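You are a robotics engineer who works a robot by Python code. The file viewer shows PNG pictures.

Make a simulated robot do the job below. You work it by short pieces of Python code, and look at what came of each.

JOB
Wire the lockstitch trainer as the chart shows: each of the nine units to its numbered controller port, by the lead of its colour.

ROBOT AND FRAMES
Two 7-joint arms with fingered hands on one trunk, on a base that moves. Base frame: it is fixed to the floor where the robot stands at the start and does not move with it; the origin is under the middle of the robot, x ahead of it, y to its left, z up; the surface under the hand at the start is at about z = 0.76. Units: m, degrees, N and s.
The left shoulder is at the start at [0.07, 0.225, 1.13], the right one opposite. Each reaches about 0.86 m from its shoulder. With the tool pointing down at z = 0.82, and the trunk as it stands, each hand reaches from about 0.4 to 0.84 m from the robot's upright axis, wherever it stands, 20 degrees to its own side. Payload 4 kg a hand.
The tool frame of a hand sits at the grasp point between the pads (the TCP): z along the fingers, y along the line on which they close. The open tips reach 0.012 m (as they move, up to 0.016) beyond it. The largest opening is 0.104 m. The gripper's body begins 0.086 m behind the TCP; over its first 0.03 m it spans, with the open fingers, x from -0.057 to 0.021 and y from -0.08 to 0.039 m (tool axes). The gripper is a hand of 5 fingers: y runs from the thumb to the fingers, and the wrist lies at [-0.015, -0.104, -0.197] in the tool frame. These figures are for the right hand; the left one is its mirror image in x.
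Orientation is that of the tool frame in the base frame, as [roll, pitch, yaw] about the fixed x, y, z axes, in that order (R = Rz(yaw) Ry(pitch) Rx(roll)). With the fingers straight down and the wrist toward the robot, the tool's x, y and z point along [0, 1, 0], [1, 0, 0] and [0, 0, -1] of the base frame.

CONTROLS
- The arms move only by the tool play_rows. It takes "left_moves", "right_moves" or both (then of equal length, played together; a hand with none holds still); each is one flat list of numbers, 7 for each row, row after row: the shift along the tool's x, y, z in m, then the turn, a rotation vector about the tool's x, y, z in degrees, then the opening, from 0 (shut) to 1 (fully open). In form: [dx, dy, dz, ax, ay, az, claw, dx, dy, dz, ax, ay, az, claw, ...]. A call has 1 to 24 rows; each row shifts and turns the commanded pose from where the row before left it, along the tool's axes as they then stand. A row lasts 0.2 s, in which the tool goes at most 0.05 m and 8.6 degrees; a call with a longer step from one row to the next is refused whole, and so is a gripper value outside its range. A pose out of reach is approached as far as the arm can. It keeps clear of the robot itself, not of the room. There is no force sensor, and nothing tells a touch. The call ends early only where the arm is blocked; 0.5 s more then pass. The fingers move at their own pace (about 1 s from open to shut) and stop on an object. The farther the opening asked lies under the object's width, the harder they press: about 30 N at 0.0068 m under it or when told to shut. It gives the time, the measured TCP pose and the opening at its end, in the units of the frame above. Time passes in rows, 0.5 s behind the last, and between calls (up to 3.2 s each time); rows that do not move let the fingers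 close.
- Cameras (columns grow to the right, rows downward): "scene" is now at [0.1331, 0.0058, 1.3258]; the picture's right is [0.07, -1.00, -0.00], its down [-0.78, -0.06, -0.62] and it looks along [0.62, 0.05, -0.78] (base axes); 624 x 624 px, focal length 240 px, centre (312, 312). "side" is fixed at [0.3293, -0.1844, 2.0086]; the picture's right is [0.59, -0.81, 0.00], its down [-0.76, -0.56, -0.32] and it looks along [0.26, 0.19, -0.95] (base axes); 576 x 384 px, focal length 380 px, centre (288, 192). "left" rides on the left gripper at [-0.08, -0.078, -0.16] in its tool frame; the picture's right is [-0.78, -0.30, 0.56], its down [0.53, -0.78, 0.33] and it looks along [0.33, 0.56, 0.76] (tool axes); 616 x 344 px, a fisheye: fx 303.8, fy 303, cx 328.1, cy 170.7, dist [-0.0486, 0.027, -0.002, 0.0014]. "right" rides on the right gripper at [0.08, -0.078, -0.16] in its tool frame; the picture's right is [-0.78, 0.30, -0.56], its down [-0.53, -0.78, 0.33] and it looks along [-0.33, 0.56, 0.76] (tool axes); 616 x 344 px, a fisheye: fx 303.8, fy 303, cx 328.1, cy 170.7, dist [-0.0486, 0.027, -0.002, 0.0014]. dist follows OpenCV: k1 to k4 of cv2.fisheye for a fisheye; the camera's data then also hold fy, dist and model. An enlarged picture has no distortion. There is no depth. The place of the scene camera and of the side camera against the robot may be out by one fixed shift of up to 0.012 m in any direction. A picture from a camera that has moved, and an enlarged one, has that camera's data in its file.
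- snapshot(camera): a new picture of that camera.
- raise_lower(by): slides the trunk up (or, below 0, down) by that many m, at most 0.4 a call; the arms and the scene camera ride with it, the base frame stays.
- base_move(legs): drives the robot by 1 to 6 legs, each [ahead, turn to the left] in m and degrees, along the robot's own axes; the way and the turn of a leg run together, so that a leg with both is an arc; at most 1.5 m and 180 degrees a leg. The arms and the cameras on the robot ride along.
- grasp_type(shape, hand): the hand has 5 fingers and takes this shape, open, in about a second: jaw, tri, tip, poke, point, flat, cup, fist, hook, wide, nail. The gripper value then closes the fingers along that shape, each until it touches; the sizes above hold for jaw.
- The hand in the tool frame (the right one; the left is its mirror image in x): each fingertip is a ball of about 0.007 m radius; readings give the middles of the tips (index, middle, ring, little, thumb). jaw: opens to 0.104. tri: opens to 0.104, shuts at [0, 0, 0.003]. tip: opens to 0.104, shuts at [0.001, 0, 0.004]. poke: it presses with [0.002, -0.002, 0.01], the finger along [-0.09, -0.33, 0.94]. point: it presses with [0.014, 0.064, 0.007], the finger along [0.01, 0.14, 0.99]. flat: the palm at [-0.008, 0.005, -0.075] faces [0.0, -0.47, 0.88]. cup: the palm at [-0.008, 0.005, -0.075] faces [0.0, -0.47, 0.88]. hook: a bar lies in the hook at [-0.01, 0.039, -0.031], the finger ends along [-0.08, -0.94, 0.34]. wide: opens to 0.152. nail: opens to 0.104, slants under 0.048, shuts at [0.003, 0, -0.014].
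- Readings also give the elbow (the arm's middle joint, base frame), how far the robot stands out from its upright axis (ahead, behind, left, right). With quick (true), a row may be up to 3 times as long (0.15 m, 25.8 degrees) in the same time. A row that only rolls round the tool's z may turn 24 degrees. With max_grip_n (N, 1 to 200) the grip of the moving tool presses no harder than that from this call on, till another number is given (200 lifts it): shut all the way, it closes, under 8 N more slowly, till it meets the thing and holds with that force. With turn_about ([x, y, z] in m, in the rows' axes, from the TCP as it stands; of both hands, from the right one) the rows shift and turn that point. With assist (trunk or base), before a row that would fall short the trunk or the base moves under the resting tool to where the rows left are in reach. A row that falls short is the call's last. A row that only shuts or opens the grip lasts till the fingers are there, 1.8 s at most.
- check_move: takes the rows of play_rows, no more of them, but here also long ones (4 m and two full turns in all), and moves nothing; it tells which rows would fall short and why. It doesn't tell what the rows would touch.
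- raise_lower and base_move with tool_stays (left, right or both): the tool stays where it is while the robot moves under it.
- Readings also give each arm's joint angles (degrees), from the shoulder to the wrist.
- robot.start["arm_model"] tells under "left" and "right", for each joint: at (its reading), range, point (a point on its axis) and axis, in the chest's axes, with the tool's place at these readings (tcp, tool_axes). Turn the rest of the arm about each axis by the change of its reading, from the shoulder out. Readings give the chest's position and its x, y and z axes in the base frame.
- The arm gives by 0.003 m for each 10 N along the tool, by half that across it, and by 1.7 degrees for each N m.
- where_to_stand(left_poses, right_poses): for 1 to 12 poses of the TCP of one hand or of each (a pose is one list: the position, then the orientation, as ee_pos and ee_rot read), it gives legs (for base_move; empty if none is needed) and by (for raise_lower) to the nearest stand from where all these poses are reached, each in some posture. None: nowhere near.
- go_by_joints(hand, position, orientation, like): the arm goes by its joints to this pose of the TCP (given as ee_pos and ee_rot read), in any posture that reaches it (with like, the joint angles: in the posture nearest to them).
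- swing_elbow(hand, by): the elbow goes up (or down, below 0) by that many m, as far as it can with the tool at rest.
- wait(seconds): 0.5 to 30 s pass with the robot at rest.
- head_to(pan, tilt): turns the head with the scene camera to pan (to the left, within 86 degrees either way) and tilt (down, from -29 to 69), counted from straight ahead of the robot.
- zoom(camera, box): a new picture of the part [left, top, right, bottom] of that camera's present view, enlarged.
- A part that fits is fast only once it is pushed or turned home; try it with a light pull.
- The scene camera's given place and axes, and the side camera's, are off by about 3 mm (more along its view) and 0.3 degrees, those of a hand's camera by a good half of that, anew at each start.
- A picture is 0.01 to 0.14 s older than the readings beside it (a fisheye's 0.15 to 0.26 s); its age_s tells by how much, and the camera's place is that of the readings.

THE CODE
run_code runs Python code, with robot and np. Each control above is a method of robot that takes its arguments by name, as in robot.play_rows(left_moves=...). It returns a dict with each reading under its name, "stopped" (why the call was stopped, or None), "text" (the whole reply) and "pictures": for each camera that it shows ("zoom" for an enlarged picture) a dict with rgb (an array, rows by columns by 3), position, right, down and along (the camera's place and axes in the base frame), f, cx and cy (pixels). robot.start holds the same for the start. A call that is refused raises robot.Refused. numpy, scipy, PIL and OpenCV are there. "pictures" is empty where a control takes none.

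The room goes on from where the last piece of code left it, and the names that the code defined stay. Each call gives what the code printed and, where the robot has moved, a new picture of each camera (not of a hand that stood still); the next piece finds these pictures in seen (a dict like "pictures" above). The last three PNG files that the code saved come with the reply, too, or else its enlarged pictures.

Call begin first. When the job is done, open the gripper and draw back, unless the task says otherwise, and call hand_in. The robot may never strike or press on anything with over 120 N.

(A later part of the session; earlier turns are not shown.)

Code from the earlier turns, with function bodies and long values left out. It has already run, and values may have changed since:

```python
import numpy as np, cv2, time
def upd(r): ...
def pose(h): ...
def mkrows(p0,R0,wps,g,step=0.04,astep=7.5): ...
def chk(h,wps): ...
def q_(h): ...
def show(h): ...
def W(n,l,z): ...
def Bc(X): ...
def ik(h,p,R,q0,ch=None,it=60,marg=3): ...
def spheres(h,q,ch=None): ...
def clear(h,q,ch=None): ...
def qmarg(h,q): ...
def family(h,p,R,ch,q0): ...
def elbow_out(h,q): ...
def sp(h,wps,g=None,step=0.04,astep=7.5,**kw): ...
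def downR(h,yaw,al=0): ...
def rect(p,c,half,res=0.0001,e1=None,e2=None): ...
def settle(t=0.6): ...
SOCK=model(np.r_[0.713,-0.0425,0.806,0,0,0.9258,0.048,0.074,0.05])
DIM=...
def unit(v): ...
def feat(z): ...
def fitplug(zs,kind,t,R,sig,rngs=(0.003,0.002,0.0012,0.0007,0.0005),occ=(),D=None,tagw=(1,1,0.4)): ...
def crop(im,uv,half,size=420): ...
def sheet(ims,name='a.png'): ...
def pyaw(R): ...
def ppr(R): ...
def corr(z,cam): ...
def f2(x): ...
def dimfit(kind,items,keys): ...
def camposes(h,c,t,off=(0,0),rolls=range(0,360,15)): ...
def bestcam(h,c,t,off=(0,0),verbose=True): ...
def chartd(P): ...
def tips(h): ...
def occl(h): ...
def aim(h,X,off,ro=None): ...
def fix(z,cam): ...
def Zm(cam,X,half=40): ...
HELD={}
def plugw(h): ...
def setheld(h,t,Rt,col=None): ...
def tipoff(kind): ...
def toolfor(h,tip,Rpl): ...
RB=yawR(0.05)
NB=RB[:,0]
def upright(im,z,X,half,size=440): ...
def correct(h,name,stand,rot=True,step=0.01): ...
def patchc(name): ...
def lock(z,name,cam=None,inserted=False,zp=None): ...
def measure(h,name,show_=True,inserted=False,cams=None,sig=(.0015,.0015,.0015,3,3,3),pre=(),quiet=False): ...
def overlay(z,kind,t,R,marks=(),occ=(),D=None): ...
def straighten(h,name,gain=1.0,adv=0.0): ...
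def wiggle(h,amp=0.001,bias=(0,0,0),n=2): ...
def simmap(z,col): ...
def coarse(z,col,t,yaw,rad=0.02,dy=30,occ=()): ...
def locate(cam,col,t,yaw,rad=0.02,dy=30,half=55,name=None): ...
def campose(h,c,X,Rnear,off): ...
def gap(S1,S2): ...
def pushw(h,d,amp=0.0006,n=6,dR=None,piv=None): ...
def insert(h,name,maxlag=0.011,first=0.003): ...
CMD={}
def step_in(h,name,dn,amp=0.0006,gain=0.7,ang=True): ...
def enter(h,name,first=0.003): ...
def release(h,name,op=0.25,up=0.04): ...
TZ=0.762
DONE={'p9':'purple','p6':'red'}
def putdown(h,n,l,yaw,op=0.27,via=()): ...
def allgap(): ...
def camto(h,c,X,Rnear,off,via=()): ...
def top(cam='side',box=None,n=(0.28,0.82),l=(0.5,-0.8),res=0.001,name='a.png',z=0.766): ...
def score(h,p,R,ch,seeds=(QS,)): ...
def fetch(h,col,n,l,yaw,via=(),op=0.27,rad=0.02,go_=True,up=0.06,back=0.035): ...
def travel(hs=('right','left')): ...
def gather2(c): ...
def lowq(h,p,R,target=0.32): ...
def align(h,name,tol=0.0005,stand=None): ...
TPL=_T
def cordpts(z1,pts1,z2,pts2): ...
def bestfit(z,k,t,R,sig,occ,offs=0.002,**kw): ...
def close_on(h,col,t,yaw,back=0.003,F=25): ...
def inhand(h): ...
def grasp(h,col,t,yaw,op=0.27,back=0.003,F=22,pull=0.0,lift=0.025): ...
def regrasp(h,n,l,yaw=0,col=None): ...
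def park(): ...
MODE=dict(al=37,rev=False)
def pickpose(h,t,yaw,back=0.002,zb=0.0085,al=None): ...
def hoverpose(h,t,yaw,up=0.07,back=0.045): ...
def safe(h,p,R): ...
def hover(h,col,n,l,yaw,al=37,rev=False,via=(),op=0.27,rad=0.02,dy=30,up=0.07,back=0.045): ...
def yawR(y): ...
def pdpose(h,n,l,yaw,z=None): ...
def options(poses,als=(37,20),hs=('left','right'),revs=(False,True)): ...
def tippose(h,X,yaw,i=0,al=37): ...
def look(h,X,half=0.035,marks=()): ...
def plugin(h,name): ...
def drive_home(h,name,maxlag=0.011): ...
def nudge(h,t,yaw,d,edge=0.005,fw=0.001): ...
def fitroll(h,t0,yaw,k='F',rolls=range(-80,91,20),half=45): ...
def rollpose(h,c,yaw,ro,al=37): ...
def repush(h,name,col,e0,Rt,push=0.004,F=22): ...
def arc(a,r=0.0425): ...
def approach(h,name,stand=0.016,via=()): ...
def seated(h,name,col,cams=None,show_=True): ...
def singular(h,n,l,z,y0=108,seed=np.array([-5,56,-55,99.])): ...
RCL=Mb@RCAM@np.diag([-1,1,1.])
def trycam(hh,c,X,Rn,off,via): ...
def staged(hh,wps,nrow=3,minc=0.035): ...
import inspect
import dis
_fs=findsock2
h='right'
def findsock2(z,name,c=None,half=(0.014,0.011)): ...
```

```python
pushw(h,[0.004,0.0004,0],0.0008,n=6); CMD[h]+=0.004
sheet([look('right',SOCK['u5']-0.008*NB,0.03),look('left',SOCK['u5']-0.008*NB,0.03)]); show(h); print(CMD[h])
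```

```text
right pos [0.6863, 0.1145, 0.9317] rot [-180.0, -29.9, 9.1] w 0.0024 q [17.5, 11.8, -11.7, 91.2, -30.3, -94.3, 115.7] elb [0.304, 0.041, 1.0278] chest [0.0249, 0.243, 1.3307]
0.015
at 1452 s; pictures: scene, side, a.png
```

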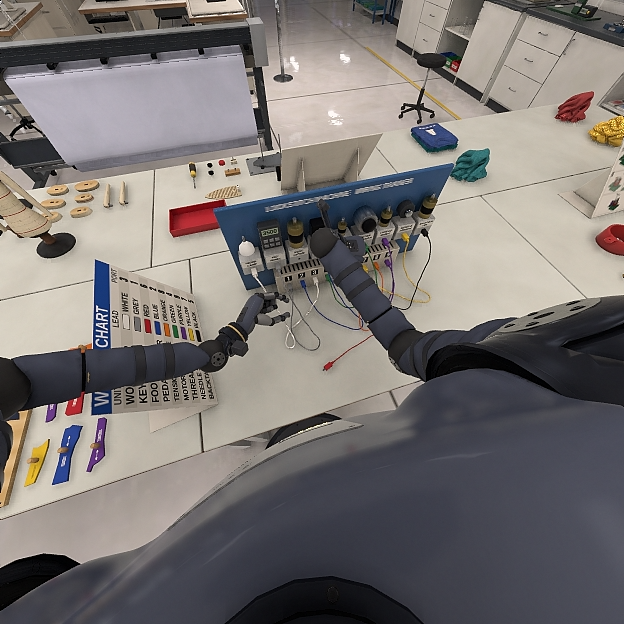

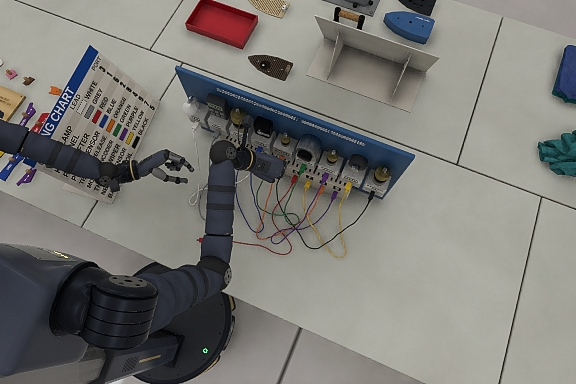

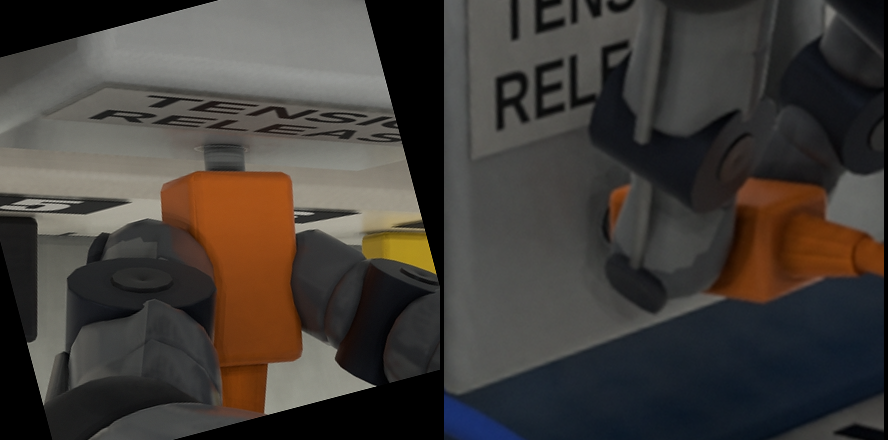

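```python
dis.dis(lock)
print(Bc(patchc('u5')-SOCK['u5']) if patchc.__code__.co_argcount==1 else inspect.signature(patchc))
print({k:(v.keys() if isinstance(v,dict) else type(v)) for k,v in TPL.items() if k[1]=='u5'})
```

```text
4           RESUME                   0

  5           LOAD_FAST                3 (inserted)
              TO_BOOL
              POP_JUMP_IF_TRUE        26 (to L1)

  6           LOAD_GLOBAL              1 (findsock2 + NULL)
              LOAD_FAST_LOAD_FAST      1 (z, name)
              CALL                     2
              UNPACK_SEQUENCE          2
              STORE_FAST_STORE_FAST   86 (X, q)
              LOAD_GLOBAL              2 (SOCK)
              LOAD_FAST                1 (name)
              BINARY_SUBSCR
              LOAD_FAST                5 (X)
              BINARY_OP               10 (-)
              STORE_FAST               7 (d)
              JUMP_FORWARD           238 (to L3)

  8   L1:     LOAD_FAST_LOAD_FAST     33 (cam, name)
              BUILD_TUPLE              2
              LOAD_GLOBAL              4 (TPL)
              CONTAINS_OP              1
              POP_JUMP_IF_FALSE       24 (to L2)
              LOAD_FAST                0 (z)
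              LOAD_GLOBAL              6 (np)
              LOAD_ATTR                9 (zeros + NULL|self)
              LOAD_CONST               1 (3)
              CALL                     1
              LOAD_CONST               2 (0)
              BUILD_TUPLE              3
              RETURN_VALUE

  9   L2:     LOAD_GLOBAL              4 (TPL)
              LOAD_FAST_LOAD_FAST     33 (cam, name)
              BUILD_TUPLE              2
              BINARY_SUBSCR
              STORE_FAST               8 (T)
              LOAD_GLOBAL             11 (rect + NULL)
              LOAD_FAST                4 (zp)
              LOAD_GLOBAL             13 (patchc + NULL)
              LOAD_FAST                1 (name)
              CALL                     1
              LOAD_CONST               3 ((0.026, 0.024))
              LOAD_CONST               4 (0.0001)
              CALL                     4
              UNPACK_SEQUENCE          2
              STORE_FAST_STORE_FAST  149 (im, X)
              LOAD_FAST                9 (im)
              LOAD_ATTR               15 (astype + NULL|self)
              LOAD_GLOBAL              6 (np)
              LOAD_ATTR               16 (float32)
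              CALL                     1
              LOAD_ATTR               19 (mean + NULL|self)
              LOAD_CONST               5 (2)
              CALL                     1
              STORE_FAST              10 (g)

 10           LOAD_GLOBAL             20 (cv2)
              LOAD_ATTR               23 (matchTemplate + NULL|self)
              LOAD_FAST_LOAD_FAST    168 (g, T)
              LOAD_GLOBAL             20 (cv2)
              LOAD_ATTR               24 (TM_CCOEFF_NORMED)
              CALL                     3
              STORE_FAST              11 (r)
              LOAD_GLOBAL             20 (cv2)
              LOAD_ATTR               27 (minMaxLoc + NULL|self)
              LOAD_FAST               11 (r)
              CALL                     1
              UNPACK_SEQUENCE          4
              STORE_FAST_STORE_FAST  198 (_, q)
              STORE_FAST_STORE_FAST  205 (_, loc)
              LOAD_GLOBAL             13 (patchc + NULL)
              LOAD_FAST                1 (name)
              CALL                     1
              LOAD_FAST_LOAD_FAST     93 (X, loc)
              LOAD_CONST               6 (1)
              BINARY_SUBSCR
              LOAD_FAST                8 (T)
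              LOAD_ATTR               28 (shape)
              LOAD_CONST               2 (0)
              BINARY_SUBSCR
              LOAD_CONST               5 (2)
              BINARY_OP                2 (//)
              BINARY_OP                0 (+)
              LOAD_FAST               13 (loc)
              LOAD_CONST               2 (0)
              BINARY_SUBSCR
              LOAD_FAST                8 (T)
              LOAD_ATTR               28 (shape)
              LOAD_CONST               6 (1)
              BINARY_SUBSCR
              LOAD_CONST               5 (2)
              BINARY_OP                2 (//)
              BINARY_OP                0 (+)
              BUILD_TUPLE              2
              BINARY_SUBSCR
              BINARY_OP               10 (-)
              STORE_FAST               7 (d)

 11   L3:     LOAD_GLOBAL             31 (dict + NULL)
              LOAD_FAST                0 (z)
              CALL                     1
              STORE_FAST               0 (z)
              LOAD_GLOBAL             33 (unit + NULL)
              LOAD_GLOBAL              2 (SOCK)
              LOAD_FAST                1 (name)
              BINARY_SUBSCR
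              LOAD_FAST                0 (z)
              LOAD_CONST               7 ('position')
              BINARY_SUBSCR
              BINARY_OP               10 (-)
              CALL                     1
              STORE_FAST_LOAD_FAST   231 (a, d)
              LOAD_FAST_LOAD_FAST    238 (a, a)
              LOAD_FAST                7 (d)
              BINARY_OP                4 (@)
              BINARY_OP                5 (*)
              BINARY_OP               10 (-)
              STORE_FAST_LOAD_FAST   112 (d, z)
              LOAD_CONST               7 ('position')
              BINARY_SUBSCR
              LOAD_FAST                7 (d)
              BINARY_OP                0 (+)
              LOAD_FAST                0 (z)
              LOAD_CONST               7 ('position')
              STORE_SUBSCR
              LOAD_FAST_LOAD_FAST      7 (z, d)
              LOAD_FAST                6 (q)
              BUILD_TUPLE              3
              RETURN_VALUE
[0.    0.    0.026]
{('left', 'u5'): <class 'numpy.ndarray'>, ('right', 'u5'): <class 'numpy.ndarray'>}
at 1452 s; pictures: none, as the robot has not moved
```

```python
_lock=lock
def lock(z,name,cam=None,inserted=False,zp=None):
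    if not inserted or (cam,name) not in TPL: return _lock(z,name,cam,inserted,zp)
    T=TPL[(cam,name)]; H_,W_=T.shape
    im_,X_=rect(zp,patchc(name),(0.032,0.034),0.0001); g=im_.astype(np.float32).mean(2)
    best=None
    for (r0,r1,c0,c1) in [(0,H_,0,W_),(0,H_,0,W_//3),(0,H_,2*W_//3,W_),(0,H_,0,W_//2),(0,H_,W_//2,W_),(H_//3,H_,0,W_//3)]:
        r=cv2.matchTemplate(g,T[r0:r1,c0:c1].copy(),cv2.TM_CCOEFF_NORMED)
        # allowed shifts
        v0=(g.shape[0]-H_)//2+r0; u0=(g.shape[1]-W_)//2+c0
        m=np.full_like(r,-1); a0,a1,b0,b1=max(0,v0-170),v0+170,max(0,u0-90),u0+90; m[a0:a1,b0:b1]=r[a0:a1,b0:b1]
        _,q,_,loc=cv2.minMaxLoc(m)
        if best is None or q>best[0]+0.02: best=(q,loc[1]-r0+H_//2,loc[0]-c0+W_//2)
    q,v,u=best; d=patchc(name)-X_[v,u]
    z=dict(z); a=unit(SOCK[name]-z['position']); d=d-a*(a@d); z['position']=z['position']+d
    return z,d,q
e,Rt=measure(h,'u5',inserted=True,pre=[np.repeat(TPL[(c_,'u5')][...,None],3,2).astype(np.uint8) for c_ in ('right','left')])
```

```text
u5 tip(n,l,z)mm [ 6.48  0.45 -0.4 ] ypr [ 3.1 -2.1 -2.1] inl [(38, 48), (13, 30)] lock [0.86, 0.99] inhand [ 0.8 -0.6  6.3]
at 1452 s; pictures: a.png
```

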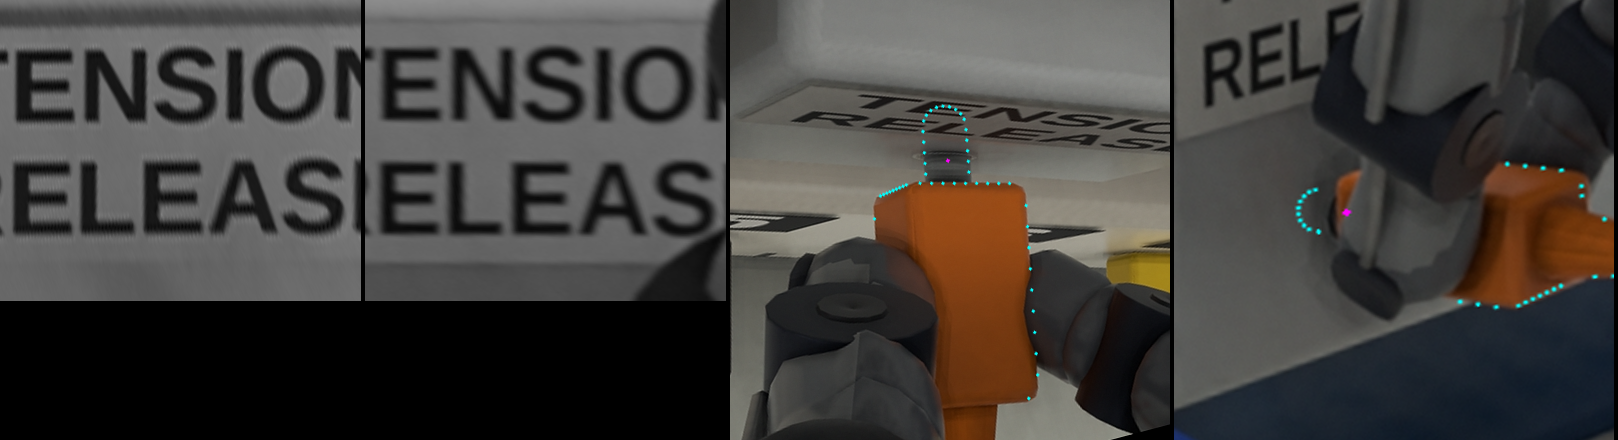

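```python
ok=drive_home(h,'u5'); print(ok, CMD[h])
```

```text
NOLOCK right 0.4489585757255554
u5 tip(n,l,z)mm [9.57 0.52 0.04] ypr [ 0.1 -0.2 -0.5] inl [(10, 46), (22, 23)] lock [0.45, 0.78] inhand [-2.3 -0.5  3.8]
   cmd 17.5 lag 7.9 [0.0249, 0.2432, 1.3305]
True 0.017478288882346864
at 1454 s; pictures: scene, right, side, a.png
```

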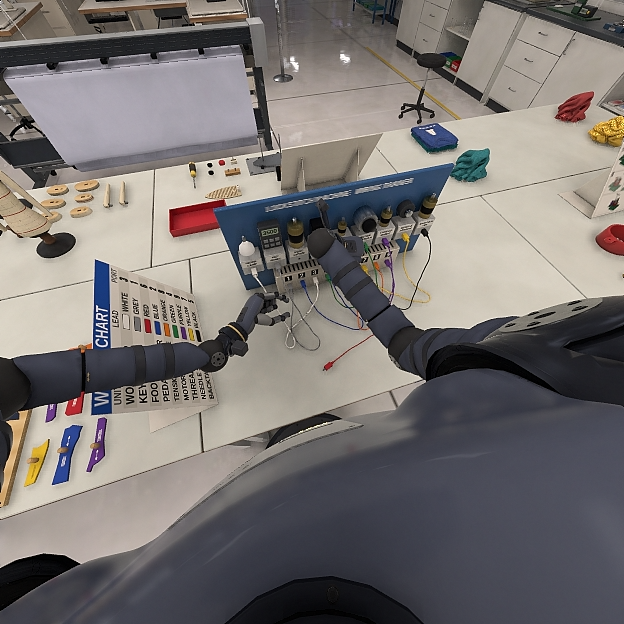

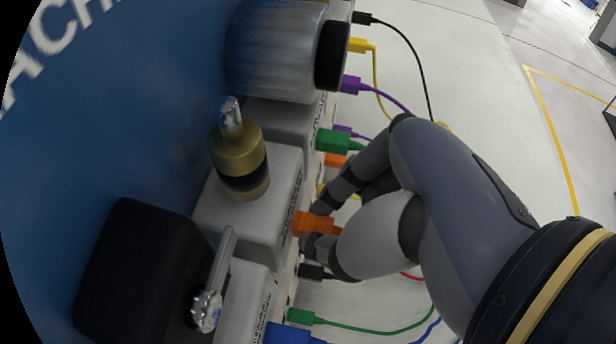

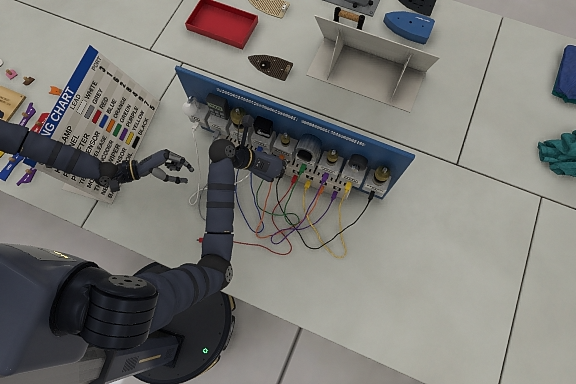

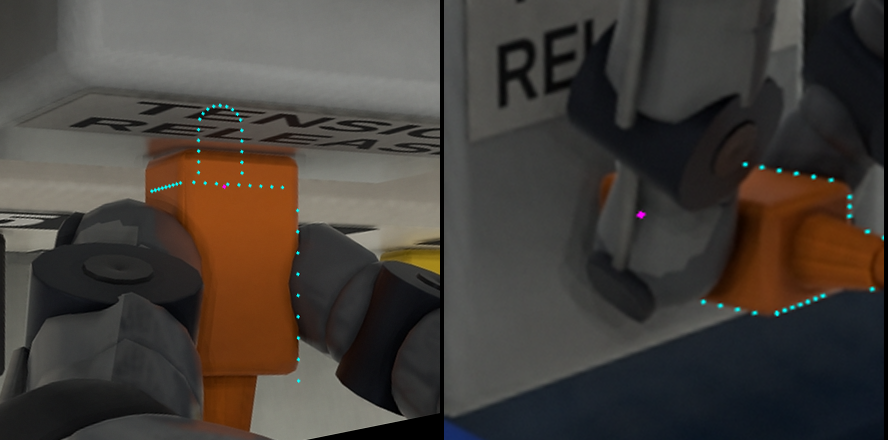

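```python
pushw(h,[0.001,0,0],0.0003,n=3); CMD[h]+=0.001
HELD[h]['e']=np.array([0.010,0,0])
e,ims=release(h,'u5'); sheet(ims); show(h)
```

```text
spring [ 1.3 -1.5 -0.9]
SEATED? u5 orange front(n,l,z)mm [ 0.22  0.24 -0.18] [-0.  -0.1  0.2] [(61, 72), (32, 59)] [0.96, 0.98]
right pos [0.6506, 0.1065, 0.971] rot [-179.5, -31.9, 6.3] w 0.0259 q [13.8, 14.0, -12.8, 104.1, -30.5, -103.2, 115.9] elb [0.2927, 0.0218, 1.0216] chest [0.0275, 0.2428, 1.3301]
at 1461 s; pictures: scene, right, side, a.png
```

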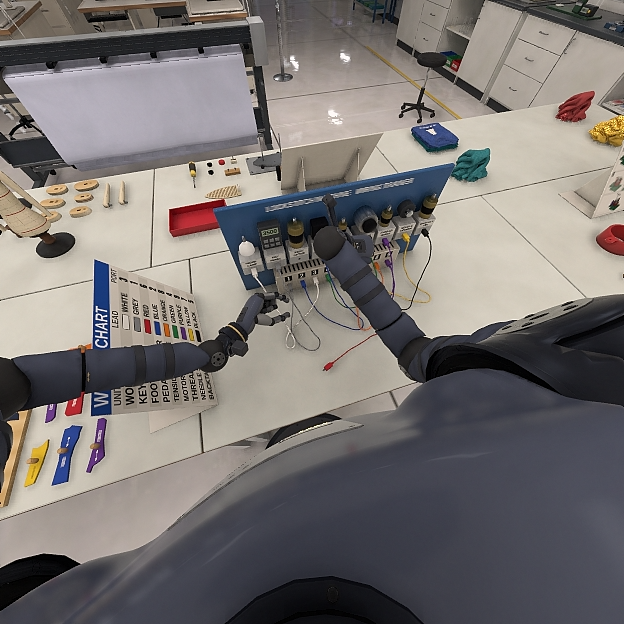

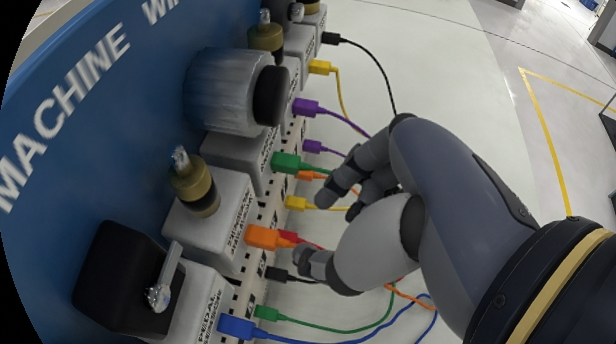

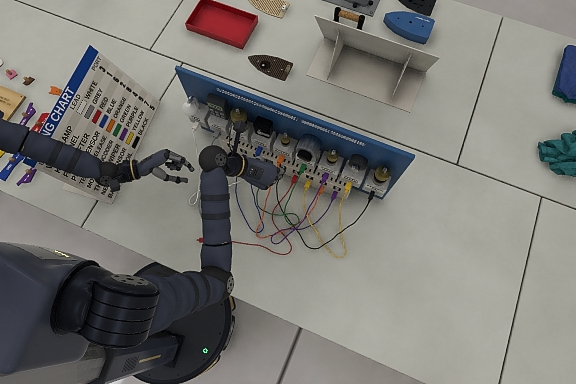

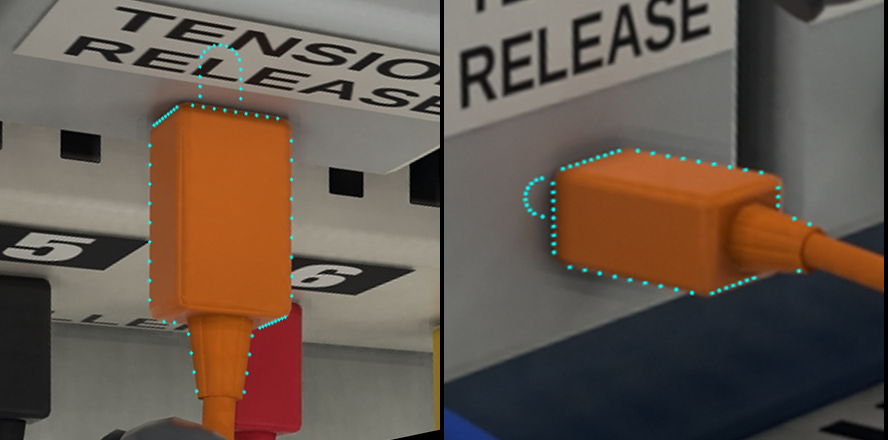

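```python
DONE['u5']='orange'; print(DONE)
findsock2=_fs
p,R=pose(h); sp(h,[(p-0.06*NB+[0,0,0.03],R),(p-0.12*NB+[0,0,0.04],R)],step=0.025); settle(); show(h); show('left')
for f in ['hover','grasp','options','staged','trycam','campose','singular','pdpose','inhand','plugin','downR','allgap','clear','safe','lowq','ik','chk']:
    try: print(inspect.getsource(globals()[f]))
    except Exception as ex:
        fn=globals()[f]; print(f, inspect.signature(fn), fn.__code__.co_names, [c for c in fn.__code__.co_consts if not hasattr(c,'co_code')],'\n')
```

```text
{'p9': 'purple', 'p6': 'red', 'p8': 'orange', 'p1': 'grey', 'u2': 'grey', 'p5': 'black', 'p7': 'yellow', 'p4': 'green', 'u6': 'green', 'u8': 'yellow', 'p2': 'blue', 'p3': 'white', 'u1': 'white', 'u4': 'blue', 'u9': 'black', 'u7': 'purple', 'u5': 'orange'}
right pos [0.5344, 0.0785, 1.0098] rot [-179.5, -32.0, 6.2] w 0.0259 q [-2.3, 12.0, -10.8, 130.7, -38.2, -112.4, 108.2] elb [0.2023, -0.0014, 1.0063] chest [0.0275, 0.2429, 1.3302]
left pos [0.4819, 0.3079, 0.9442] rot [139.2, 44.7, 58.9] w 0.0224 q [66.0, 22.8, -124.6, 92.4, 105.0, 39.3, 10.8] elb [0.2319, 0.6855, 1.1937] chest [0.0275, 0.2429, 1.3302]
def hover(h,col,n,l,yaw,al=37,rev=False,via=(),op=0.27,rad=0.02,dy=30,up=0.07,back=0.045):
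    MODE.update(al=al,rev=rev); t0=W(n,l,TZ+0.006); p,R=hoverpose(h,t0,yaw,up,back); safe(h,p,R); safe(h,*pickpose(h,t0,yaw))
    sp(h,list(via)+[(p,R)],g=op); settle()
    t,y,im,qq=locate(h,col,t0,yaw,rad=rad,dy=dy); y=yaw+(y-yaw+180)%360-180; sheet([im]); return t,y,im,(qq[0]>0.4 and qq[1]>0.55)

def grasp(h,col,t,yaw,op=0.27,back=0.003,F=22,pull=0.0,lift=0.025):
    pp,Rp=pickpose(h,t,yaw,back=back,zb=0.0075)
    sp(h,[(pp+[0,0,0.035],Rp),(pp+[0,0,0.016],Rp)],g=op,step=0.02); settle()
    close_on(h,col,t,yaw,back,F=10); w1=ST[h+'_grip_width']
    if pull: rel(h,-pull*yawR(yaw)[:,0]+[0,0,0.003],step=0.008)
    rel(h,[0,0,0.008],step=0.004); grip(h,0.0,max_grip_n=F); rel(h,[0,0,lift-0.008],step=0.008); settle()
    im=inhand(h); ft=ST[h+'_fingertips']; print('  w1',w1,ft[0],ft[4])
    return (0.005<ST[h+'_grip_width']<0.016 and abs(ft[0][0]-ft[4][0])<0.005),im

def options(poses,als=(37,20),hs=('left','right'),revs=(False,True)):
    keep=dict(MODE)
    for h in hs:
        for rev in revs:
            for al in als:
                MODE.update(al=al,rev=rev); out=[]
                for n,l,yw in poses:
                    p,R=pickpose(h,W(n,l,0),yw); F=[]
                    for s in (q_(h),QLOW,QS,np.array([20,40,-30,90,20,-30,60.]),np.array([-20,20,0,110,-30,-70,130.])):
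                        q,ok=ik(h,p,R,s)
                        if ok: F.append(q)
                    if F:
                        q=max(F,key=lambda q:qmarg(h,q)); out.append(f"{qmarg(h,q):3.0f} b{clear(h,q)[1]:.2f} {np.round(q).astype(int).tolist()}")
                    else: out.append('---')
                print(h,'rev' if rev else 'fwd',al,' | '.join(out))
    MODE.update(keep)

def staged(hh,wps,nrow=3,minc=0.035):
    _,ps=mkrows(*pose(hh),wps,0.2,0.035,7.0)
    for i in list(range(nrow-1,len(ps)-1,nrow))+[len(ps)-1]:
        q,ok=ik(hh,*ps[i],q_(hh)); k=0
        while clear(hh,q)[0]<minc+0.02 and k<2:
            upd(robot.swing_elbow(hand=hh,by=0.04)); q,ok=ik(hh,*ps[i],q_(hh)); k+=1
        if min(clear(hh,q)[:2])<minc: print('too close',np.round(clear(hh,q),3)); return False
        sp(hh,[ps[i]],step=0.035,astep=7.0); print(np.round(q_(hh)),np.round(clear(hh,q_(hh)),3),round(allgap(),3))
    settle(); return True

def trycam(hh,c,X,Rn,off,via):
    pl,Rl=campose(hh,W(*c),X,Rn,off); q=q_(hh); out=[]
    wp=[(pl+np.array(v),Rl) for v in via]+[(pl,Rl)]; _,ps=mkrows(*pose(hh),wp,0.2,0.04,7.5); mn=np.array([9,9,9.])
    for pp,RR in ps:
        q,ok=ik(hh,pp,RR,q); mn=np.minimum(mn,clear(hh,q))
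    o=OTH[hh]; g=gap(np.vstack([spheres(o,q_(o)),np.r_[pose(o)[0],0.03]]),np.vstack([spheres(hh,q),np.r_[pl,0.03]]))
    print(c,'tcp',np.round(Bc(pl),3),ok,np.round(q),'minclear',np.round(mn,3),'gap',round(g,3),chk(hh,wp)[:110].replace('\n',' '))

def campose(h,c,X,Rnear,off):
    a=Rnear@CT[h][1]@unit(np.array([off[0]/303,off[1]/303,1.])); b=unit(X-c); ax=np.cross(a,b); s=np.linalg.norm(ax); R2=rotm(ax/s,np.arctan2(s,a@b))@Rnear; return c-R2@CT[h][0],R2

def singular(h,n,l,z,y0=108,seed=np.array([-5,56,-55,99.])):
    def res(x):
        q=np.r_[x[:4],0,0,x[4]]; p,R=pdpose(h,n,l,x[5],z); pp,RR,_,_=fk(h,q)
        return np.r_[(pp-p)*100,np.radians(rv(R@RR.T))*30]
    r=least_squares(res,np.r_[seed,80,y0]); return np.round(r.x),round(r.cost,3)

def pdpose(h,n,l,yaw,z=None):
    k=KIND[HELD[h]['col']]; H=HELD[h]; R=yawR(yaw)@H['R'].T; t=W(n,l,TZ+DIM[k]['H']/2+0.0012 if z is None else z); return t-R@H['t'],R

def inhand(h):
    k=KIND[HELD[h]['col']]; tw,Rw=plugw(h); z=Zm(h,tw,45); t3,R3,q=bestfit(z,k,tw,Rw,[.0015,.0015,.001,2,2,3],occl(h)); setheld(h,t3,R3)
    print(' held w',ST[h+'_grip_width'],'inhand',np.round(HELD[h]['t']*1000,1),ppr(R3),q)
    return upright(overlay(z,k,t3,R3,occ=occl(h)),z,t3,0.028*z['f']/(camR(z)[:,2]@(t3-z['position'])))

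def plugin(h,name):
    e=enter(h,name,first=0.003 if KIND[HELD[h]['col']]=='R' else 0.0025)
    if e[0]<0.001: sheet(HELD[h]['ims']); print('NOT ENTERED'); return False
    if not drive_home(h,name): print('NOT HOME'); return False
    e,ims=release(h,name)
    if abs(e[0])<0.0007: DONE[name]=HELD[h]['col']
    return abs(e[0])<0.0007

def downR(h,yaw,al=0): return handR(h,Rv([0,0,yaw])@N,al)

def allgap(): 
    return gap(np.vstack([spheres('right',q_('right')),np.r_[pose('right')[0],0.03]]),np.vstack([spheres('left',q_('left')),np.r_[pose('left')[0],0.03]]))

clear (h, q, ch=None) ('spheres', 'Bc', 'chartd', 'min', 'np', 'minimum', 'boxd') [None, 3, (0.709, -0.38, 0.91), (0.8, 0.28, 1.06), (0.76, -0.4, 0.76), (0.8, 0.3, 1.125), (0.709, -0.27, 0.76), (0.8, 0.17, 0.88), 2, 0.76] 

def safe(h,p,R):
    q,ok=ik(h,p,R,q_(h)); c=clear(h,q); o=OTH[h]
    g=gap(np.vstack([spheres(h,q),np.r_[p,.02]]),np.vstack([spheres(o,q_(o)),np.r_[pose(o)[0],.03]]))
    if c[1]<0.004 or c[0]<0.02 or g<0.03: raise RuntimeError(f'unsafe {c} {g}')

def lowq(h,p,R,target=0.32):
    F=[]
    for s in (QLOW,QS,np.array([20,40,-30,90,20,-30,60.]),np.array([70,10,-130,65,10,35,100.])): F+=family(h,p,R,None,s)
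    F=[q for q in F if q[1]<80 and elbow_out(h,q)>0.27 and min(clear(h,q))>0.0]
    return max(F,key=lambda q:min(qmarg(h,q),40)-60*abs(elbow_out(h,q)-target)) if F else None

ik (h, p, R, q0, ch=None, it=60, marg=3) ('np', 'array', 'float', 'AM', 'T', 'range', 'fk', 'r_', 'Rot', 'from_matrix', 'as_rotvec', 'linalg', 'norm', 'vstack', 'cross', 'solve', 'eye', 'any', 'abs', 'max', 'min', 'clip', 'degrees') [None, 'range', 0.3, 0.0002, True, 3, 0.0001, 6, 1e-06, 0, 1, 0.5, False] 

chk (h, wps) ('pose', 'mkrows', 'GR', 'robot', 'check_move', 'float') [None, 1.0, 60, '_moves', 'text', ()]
at 1463 s; pictures: scene, right, side
```

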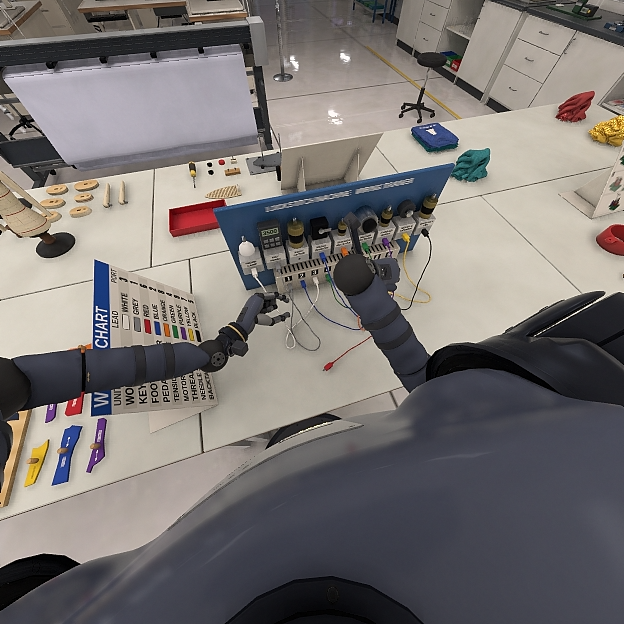

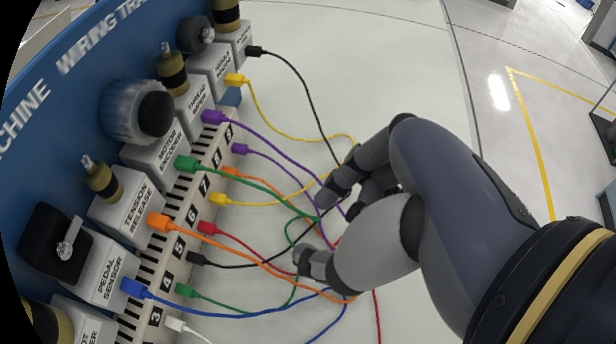

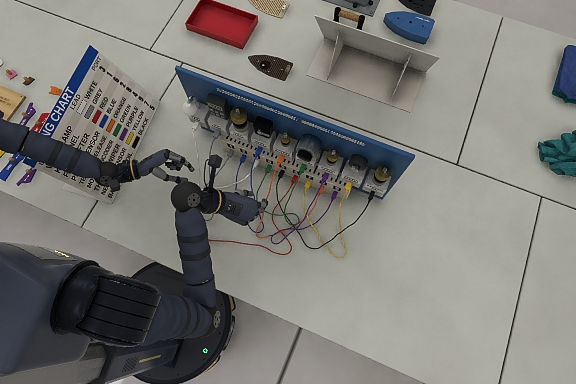

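```python
top('side',n=(0.28,0.75),l=(-0.4,0.35),name='a.png')
X3=SOCK['u3']; print(Bc(X3))
for c_ in [(0.42,0.44,1.05),(0.40,0.42,1.05),(0.38,0.40,1.05),(0.36,0.38,1.05),(0.38,0.40,1.08),(0.44,0.42,1.08),(0.46,0.40,1.10)]:
    trycam('left',c_,X3,RCL,(60,-30),[])
# right arm at u3
HELD['right']['col']='red'
p3,R3=toolfor('right',SOCK['u3']-0.006*NB,RB); q3,ok=ik('right',p3,R3,q_('right')); print(ok,np.round(q3),clear('right',q3))
for c_ in [(0.42,0.44,1.05),(0.40,0.42,1.05),(0.38,0.40,1.05),(0.36,0.38,1.05),(0.38,0.40,1.08),(0.44,0.42,1.08),(0.46,0.40,1.10)]:
    pl,Rl=campose('left',W(*c_),X3,RCL,(60,-30)); ql,okl=ik('left',pl,Rl,q_('left'))
    print(c_,okl,round(gap(np.vstack([spheres('right',q3),np.r_[p3,0.03]]),np.vstack([spheres('left',ql),np.r_[pl,0.03]])),3))
```

```text
[0.7129 0.1055 0.9258]
(0.42, 0.44, 1.05) tcp [0.543 0.332 0.942] True [  72.   38. -133.   93.   83.   44.   33.] minclear [0.008 0.118 0.172] gap 0.287 every row is in reach left fingertips at the last pose, as now bent (base frame): [[0.473, 0.443, 0.946], [0.4
(0.4, 0.42, 1.05) tcp [0.53  0.321 0.942] True [  70.   39. -131.   98.   91.   43.   22.] minclear [0.013 0.122 0.173] gap 0.275 every row is in reach left fingertips at the last pose, as now bent (base frame): [[0.463, 0.43, 0.947], [0.42
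(0.38, 0.4, 1.05) tcp [0.517 0.31  0.943] True [  67.   40. -129.  102.   99.   45.   10.] minclear [0.017 0.126 0.174] gap 0.264 every row is in reach left fingertips at the last pose, as now bent (base frame): [[0.453, 0.418, 0.947], [0.4
(0.36, 0.38, 1.05) tcp [0.503 0.3   0.943] True [  65.   40. -128.  106.  106.   49.    0.] minclear [0.02  0.134 0.174] gap 0.252 every row is in reach left fingertips at the last pose, as now bent (base frame): [[0.442, 0.405, 0.948], [0.4
(0.38, 0.4, 1.08) tcp [0.512 0.315 0.963] True [  72.   43. -130.  109.  106.   40.    4.] minclear [0.035 0.127 0.181] gap 0.254 every row is in reach left fingertips at the last pose, as now bent (base frame): [[0.448, 0.421, 0.967], [0.4
(0.44, 0.42, 1.08) tcp [0.557 0.319 0.959] True [  77.   38. -132.   96.   88.   35.   30.] minclear [0.037 0.112 0.18 ] gap 0.272 every row is in reach left fingertips at the last pose, as now bent (base frame): [[0.49, 0.433, 0.962], [0.45
(0.46, 0.4, 1.1) tcp [0.571 0.306 0.969] True [  80.   36. -130.   97.   94.   28.   27.] minclear [0.059 0.101 0.183] gap 0.261 every row is in reach left fingertips at the last pose, as now bent (base frame): [[0.508, 0.423, 0.972], [0.4
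True [  22.   -4.  -22.   83.  -43. -101.  127.] (np.float64(0.34073356487469), np.float64(0.02963350051116421), np.float64(0.17604714425592197))
(0.42, 0.44, 1.05) True 0.115
(0.4, 0.42, 1.05) True 0.111
(0.38, 0.4, 1.05) True 0.105
(0.36, 0.38, 1.05) True 0.1
(0.38, 0.4, 1.08) True 0.095
(0.44, 0.42, 1.08) True 0.091
(0.46, 0.4, 1.1) True 0.072
at 1463 s; pictures: scene, side, a.png
```

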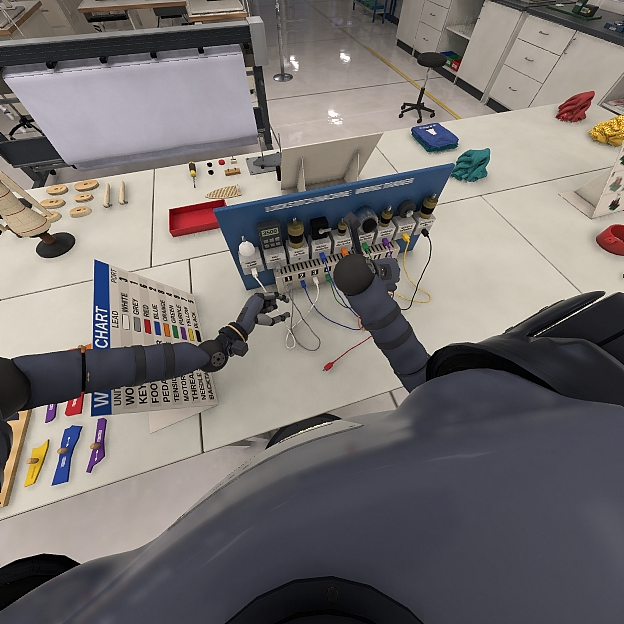

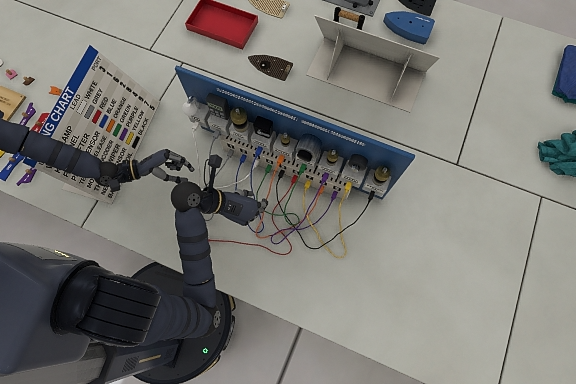

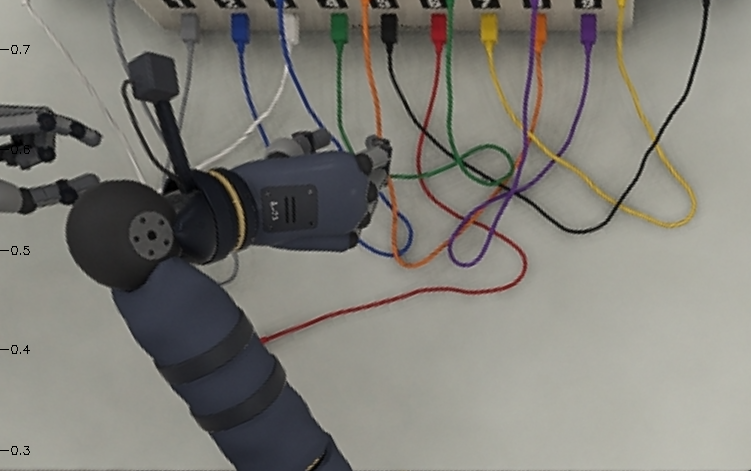

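```python
pl,Rl=campose('left',W(0.44,0.42,1.085),SOCK['u3'],RCL,(60,-30))
p0,R0=pose('left')
print(staged('left',[(p0+[0,0,0.035],R0),(pl+[0,0,0.01],Rl),(pl,Rl)],nrow=1,minc=0.045)); show('left')
```

```text
[  69.   25. -123.   99.  111.   37.    6.] [0.07  0.118 0.207] 0.16
[  70.   30. -123.  100.  106.   35.   10.] [0.065 0.113 0.21 ] 0.183
[  79.   29. -134.  101.  106.   40.   16.] [0.08  0.114 0.211] 0.21
[  77.   36. -131.  100.   96.   34.   23.] [0.058 0.118 0.206] 0.24
[  87.   33. -144.  100.   97.   42.   30.] [0.055 0.13  0.209] 0.268
[  84.   31. -144.   97.   96.   43.   30.] [0.052 0.128 0.198] 0.273
True
left pos [0.4696, 0.4378, 0.9604] rot [146.6, 42.9, 64.1] w 0.0224 q [84.4, 31.4, -144.5, 96.9, 96.4, 43.4, 30.1] elb [0.2222, 0.7317, 1.2885] chest [0.028, 0.2435, 1.334]
at 1472 s; pictures: scene, left, side
```

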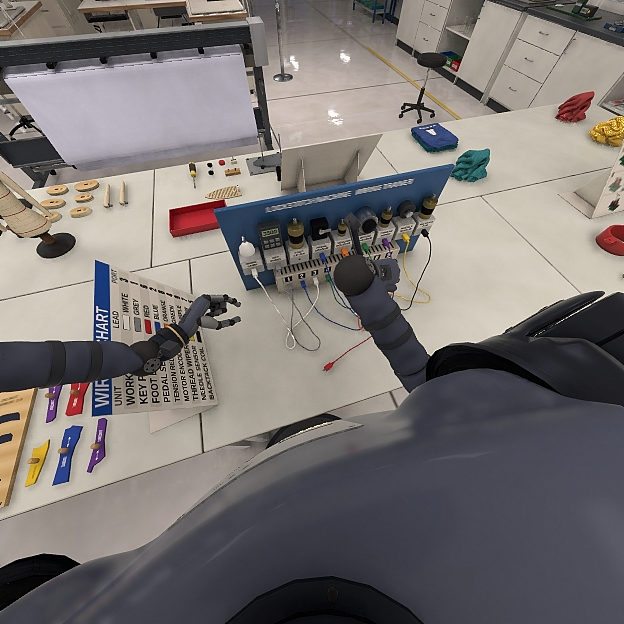

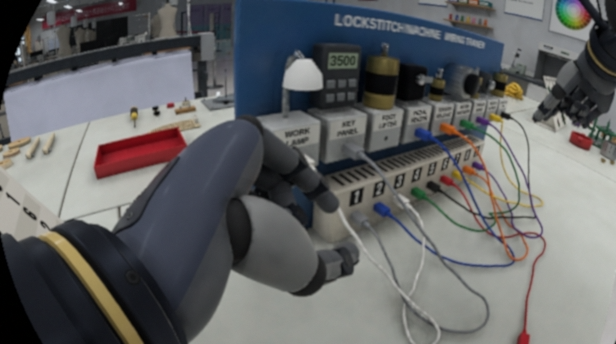

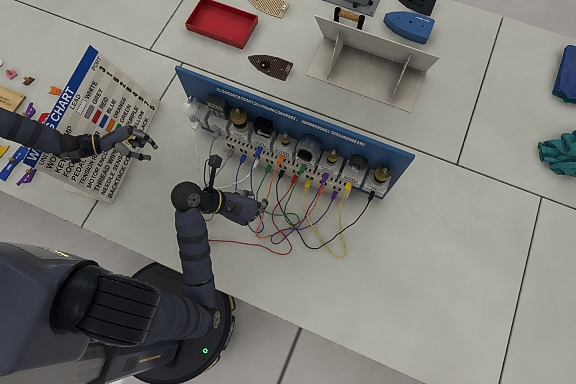

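```python
h='right'; MODE.update(al=37,rev=False,roll=0)
tr=W(0.402,0.105,TZ+0.006)
def simpath(h,wps,q0=None,p0=None,pr=3):
    q=q_(h) if q0 is None else q0
    s=pose(h) if p0 is None else p0
    _,ps=mkrows(*s,wps,0.2,0.035,7.0)
    for i,(pp,RR) in enumerate(ps):
        q,ok=ik(h,pp,RR,q)
        if i%pr==0 or i==len(ps)-1 or not ok: print(i,ok,np.round(Bc(pp),3),np.round(q),np.round(clear(h,q),3),round(qmarg(h,q)))
    return q
wp=[(W(0.50,-0.03,0.95),downR(h,35,37)),(W(0.45,0.02,0.90),downR(h,70,37)),hoverpose(h,tr,108,0.07,0.045),pickpose(h,tr,108)]
qe=simpath(h,wp)
print(chk(h,wp)[:600])
F=family(h,*pickpose(h,tr,108),None,qe)
for q in F[::max(1,len(F)//14)]: print(np.round(q),round(qmarg(h,q)),np.round(clear(h,q),3),round(elbow_out(h,q),3))
```

```text
0 True [ 0.532 -0.042  1.   ] [  -8.   15.  -10.  133.  -34. -105.  109.] [0.514 0.188 0.189] 10
3 True [ 0.513 -0.035  0.97 ] [-25.  25.  -6. 137. -22. -81. 109.] [0.536 0.2   0.213] 7
6 True [ 0.49 -0.02  0.94] [-38.  37.  -3. 134. -14. -55. 109.] [0.545 0.21  0.182] 10
9 True [0.46 0.01 0.91] [-43.  48.  -6. 129. -11. -35. 105.] [0.518 0.222 0.152] 15
12 True [0.439 0.033 0.881] [-39.  58. -15. 121.  -8. -18. 100.] [0.487 0.225 0.123] 23
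15 True [0.423 0.051 0.852] [-18.  68. -39. 112.  -3.  -4.  94.] [0.456 0.226 0.094] 32
18 True [0.408 0.086 0.796] [ -5.  60. -55. 102.  -4.  -1.  89.] [0.407 0.235 0.038] 42
19 True [0.403 0.1   0.773] [ -5.  55. -56.  98.  -6.  -0.  88.] [0.389 0.24  0.014] 46
every row is in reach
right fingertips at the last pose, as now bent (base frame): [[0.386, 0.201, 0.77], [0.385, 0.156, 0.806], [0.391, 0.14, 0.802], [0.397, 0.128, 0.801], [0.351, 0.179, 0.77]]
[ -5.  55. -56.  98.  -6.  -0.  88.] 46 [0.389 0.24  0.014] 0.486
[ -5.  55. -55.  98.  14.  -0.  68.] 46 [0.389 0.24  0.014] 0.486
[ -5.  55. -55.  98.  34.  -0.  48.] 46 [0.389 0.24  0.014] 0.485
[ -6.  55. -55.  98.  53.  -0.  28.] 46 [0.389 0.24  0.014] 0.485
[ -6.  55. -54.  98.  73.  -1.   8.] 46 [0.389 0.24  0.014] 0.484
[-10.  53. -48.  98.  85.  -4.  -7.] 46 [0.389 0.24  0.014] 0.479
[-20.  44. -30.  98.  83. -15. -14.] 46 [0.389 0.24  0.014] 0.448
[-27.  32. -13.  98.  77. -30. -20.] 39 [0.389 0.24  0.014] 0.393
[-28.  17.   1.  98.  70. -45. -28.] 38 [0.389 0.24  0.014] 0.32
[-26.   2.  15.  98.  62. -60. -36.] 25 [0.389 0.24  0.014] 0.239
[-21. -12.  30.  98.  53. -73. -45.] 11 [0.389 0.24  0.014] 0.165
[ -5.  55. -56.  98. -16.  -0.  98.] 46 [0.389 0.24  0.014] 0.486
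[ -5.  55. -56.  98. -35.  -0. 117.] 46 [0.389 0.24  0.014] 0.486
[ -5.  55. -56.  98. -55.  -0. 137.] 35 [0.389 0.24  0.014] 0.486
[ -4.  55. -57.  98. -75.  -1. 157.] 15 [0.389 0.24  0.014] 0.487
at 1472 s; pictures: scene, side
```

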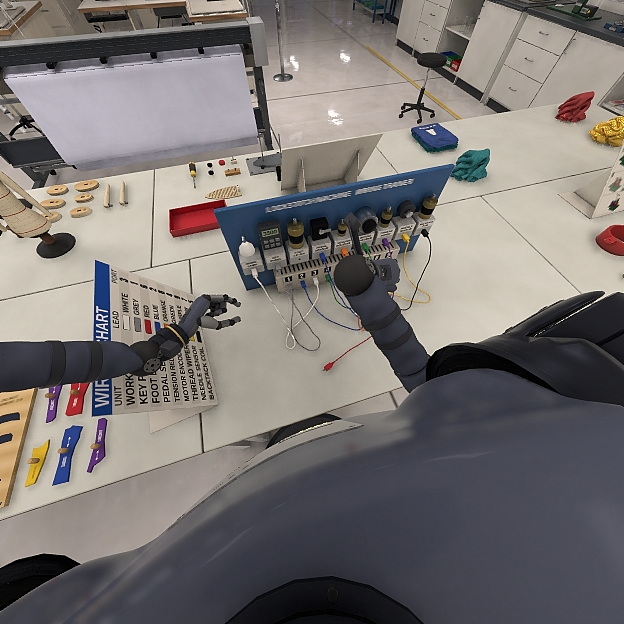

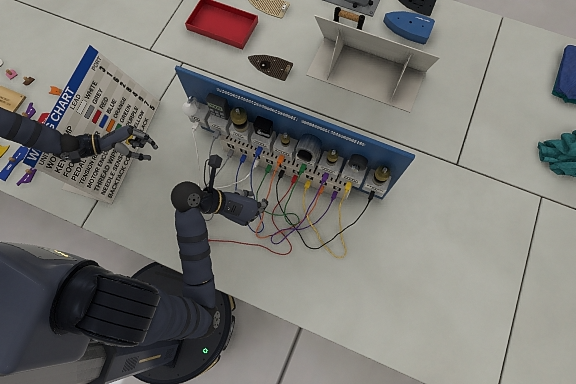

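```python
sp(h,[(W(0.50,-0.03,0.95),downR(h,35,37)),(W(0.46,0.02,0.90),downR(h,65,37))],g=0.25); settle(); show(h)
upd(robot.swing_elbow(hand=h,by=-0.07)); show(h); print(clear(h,q_(h)),elbow_out(h,q_(h)),allgap())
qe=simpath(h,[hoverpose(h,tr,108,0.07,0.045),pickpose(h,tr,108)],pr=2)
```

```text
right pos [0.4426, 0.1255, 0.9002] rot [179.6, -36.7, 78.4] w 0.0259 q [-41.9, 44.3, -6.4, 128.0, -8.9, -33.6, 98.4] elb [0.1198, -0.2064, 1.1403] chest [0.0268, 0.2427, 1.331]
right pos [0.4429, 0.1256, 0.9004] rot [179.6, -36.9, 78.5] w 0.0259 q [-40.4, 13.1, 11.0, 128.1, 24.6, -38.9, 41.2] elb [0.0216, -0.083, 1.0722] chest [0.0276, 0.2425, 1.33]
(np.float64(0.5045061835823794), np.float64(0.22136192689526743), np.float64(0.14237312975189156)) 0.30336697225893156 0.2590492908627129
0 True [0.454 0.027 0.892] [-41.  20.   9. 126.  30. -36.  38.] [0.497 0.221 0.134] 18
2 True [0.442 0.037 0.876] [-41.  33.   3. 121.  43. -28.  31.] [0.481 0.222 0.117] 23
4 True [0.43  0.047 0.859] [-36.  48.  -8. 116.  57. -20.  22.] [0.464 0.224 0.101] 28
6 True [0.417 0.058 0.843] [-21.  63. -31. 110.  85. -10.  -1.] [0.444 0.226 0.084] 34
8 True [0.408 0.086 0.796] [-18.  53. -36. 103.  80. -11.  -3.] [0.407 0.235 0.038] 41
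9 True [0.403 0.1   0.773] [-16.  49. -38.  99.  81. -10.  -7.] [0.389 0.24  0.014] 45
at 1476 s; pictures: scene, right, side
```

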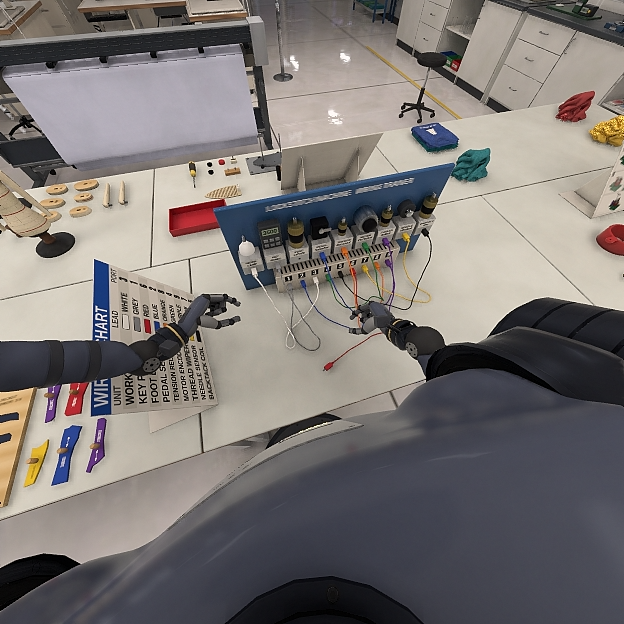

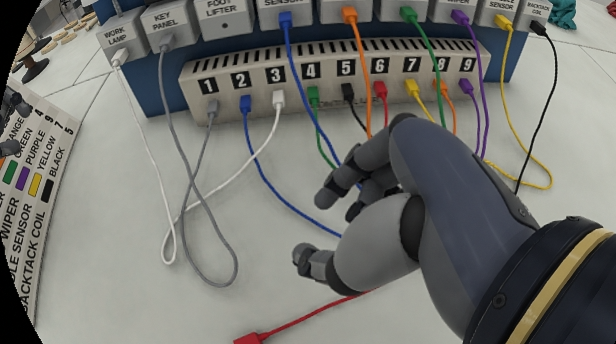

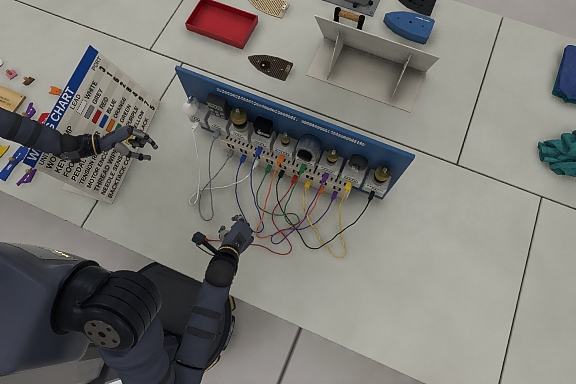

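```python
t,y,im,good=hover(h,'red',0.402,0.105,108,al=37,op=0.25); show(h); print(good,Bc(t),y,elbow_out(h,q_(h)))
```

```text
locate red score 0.96 [0.3951 0.1075 0.7682] [111.   -0.7  -0.5] [(63, 70)]
right pos [0.3912, 0.15, 0.8408] rot [179.9, -37.1, 120.9] w 0.0259 q [-23.4, 61.0, -28.4, 109.9, 86.6, -11.3, -4.0] elb [0.226, -0.2275, 1.1693] chest [0.028, 0.2429, 1.3301]
True [0.3951 0.1075 0.7682] 111.00973583903487 0.508908015501106
at 1479 s; pictures: scene, right, side, a.png
```

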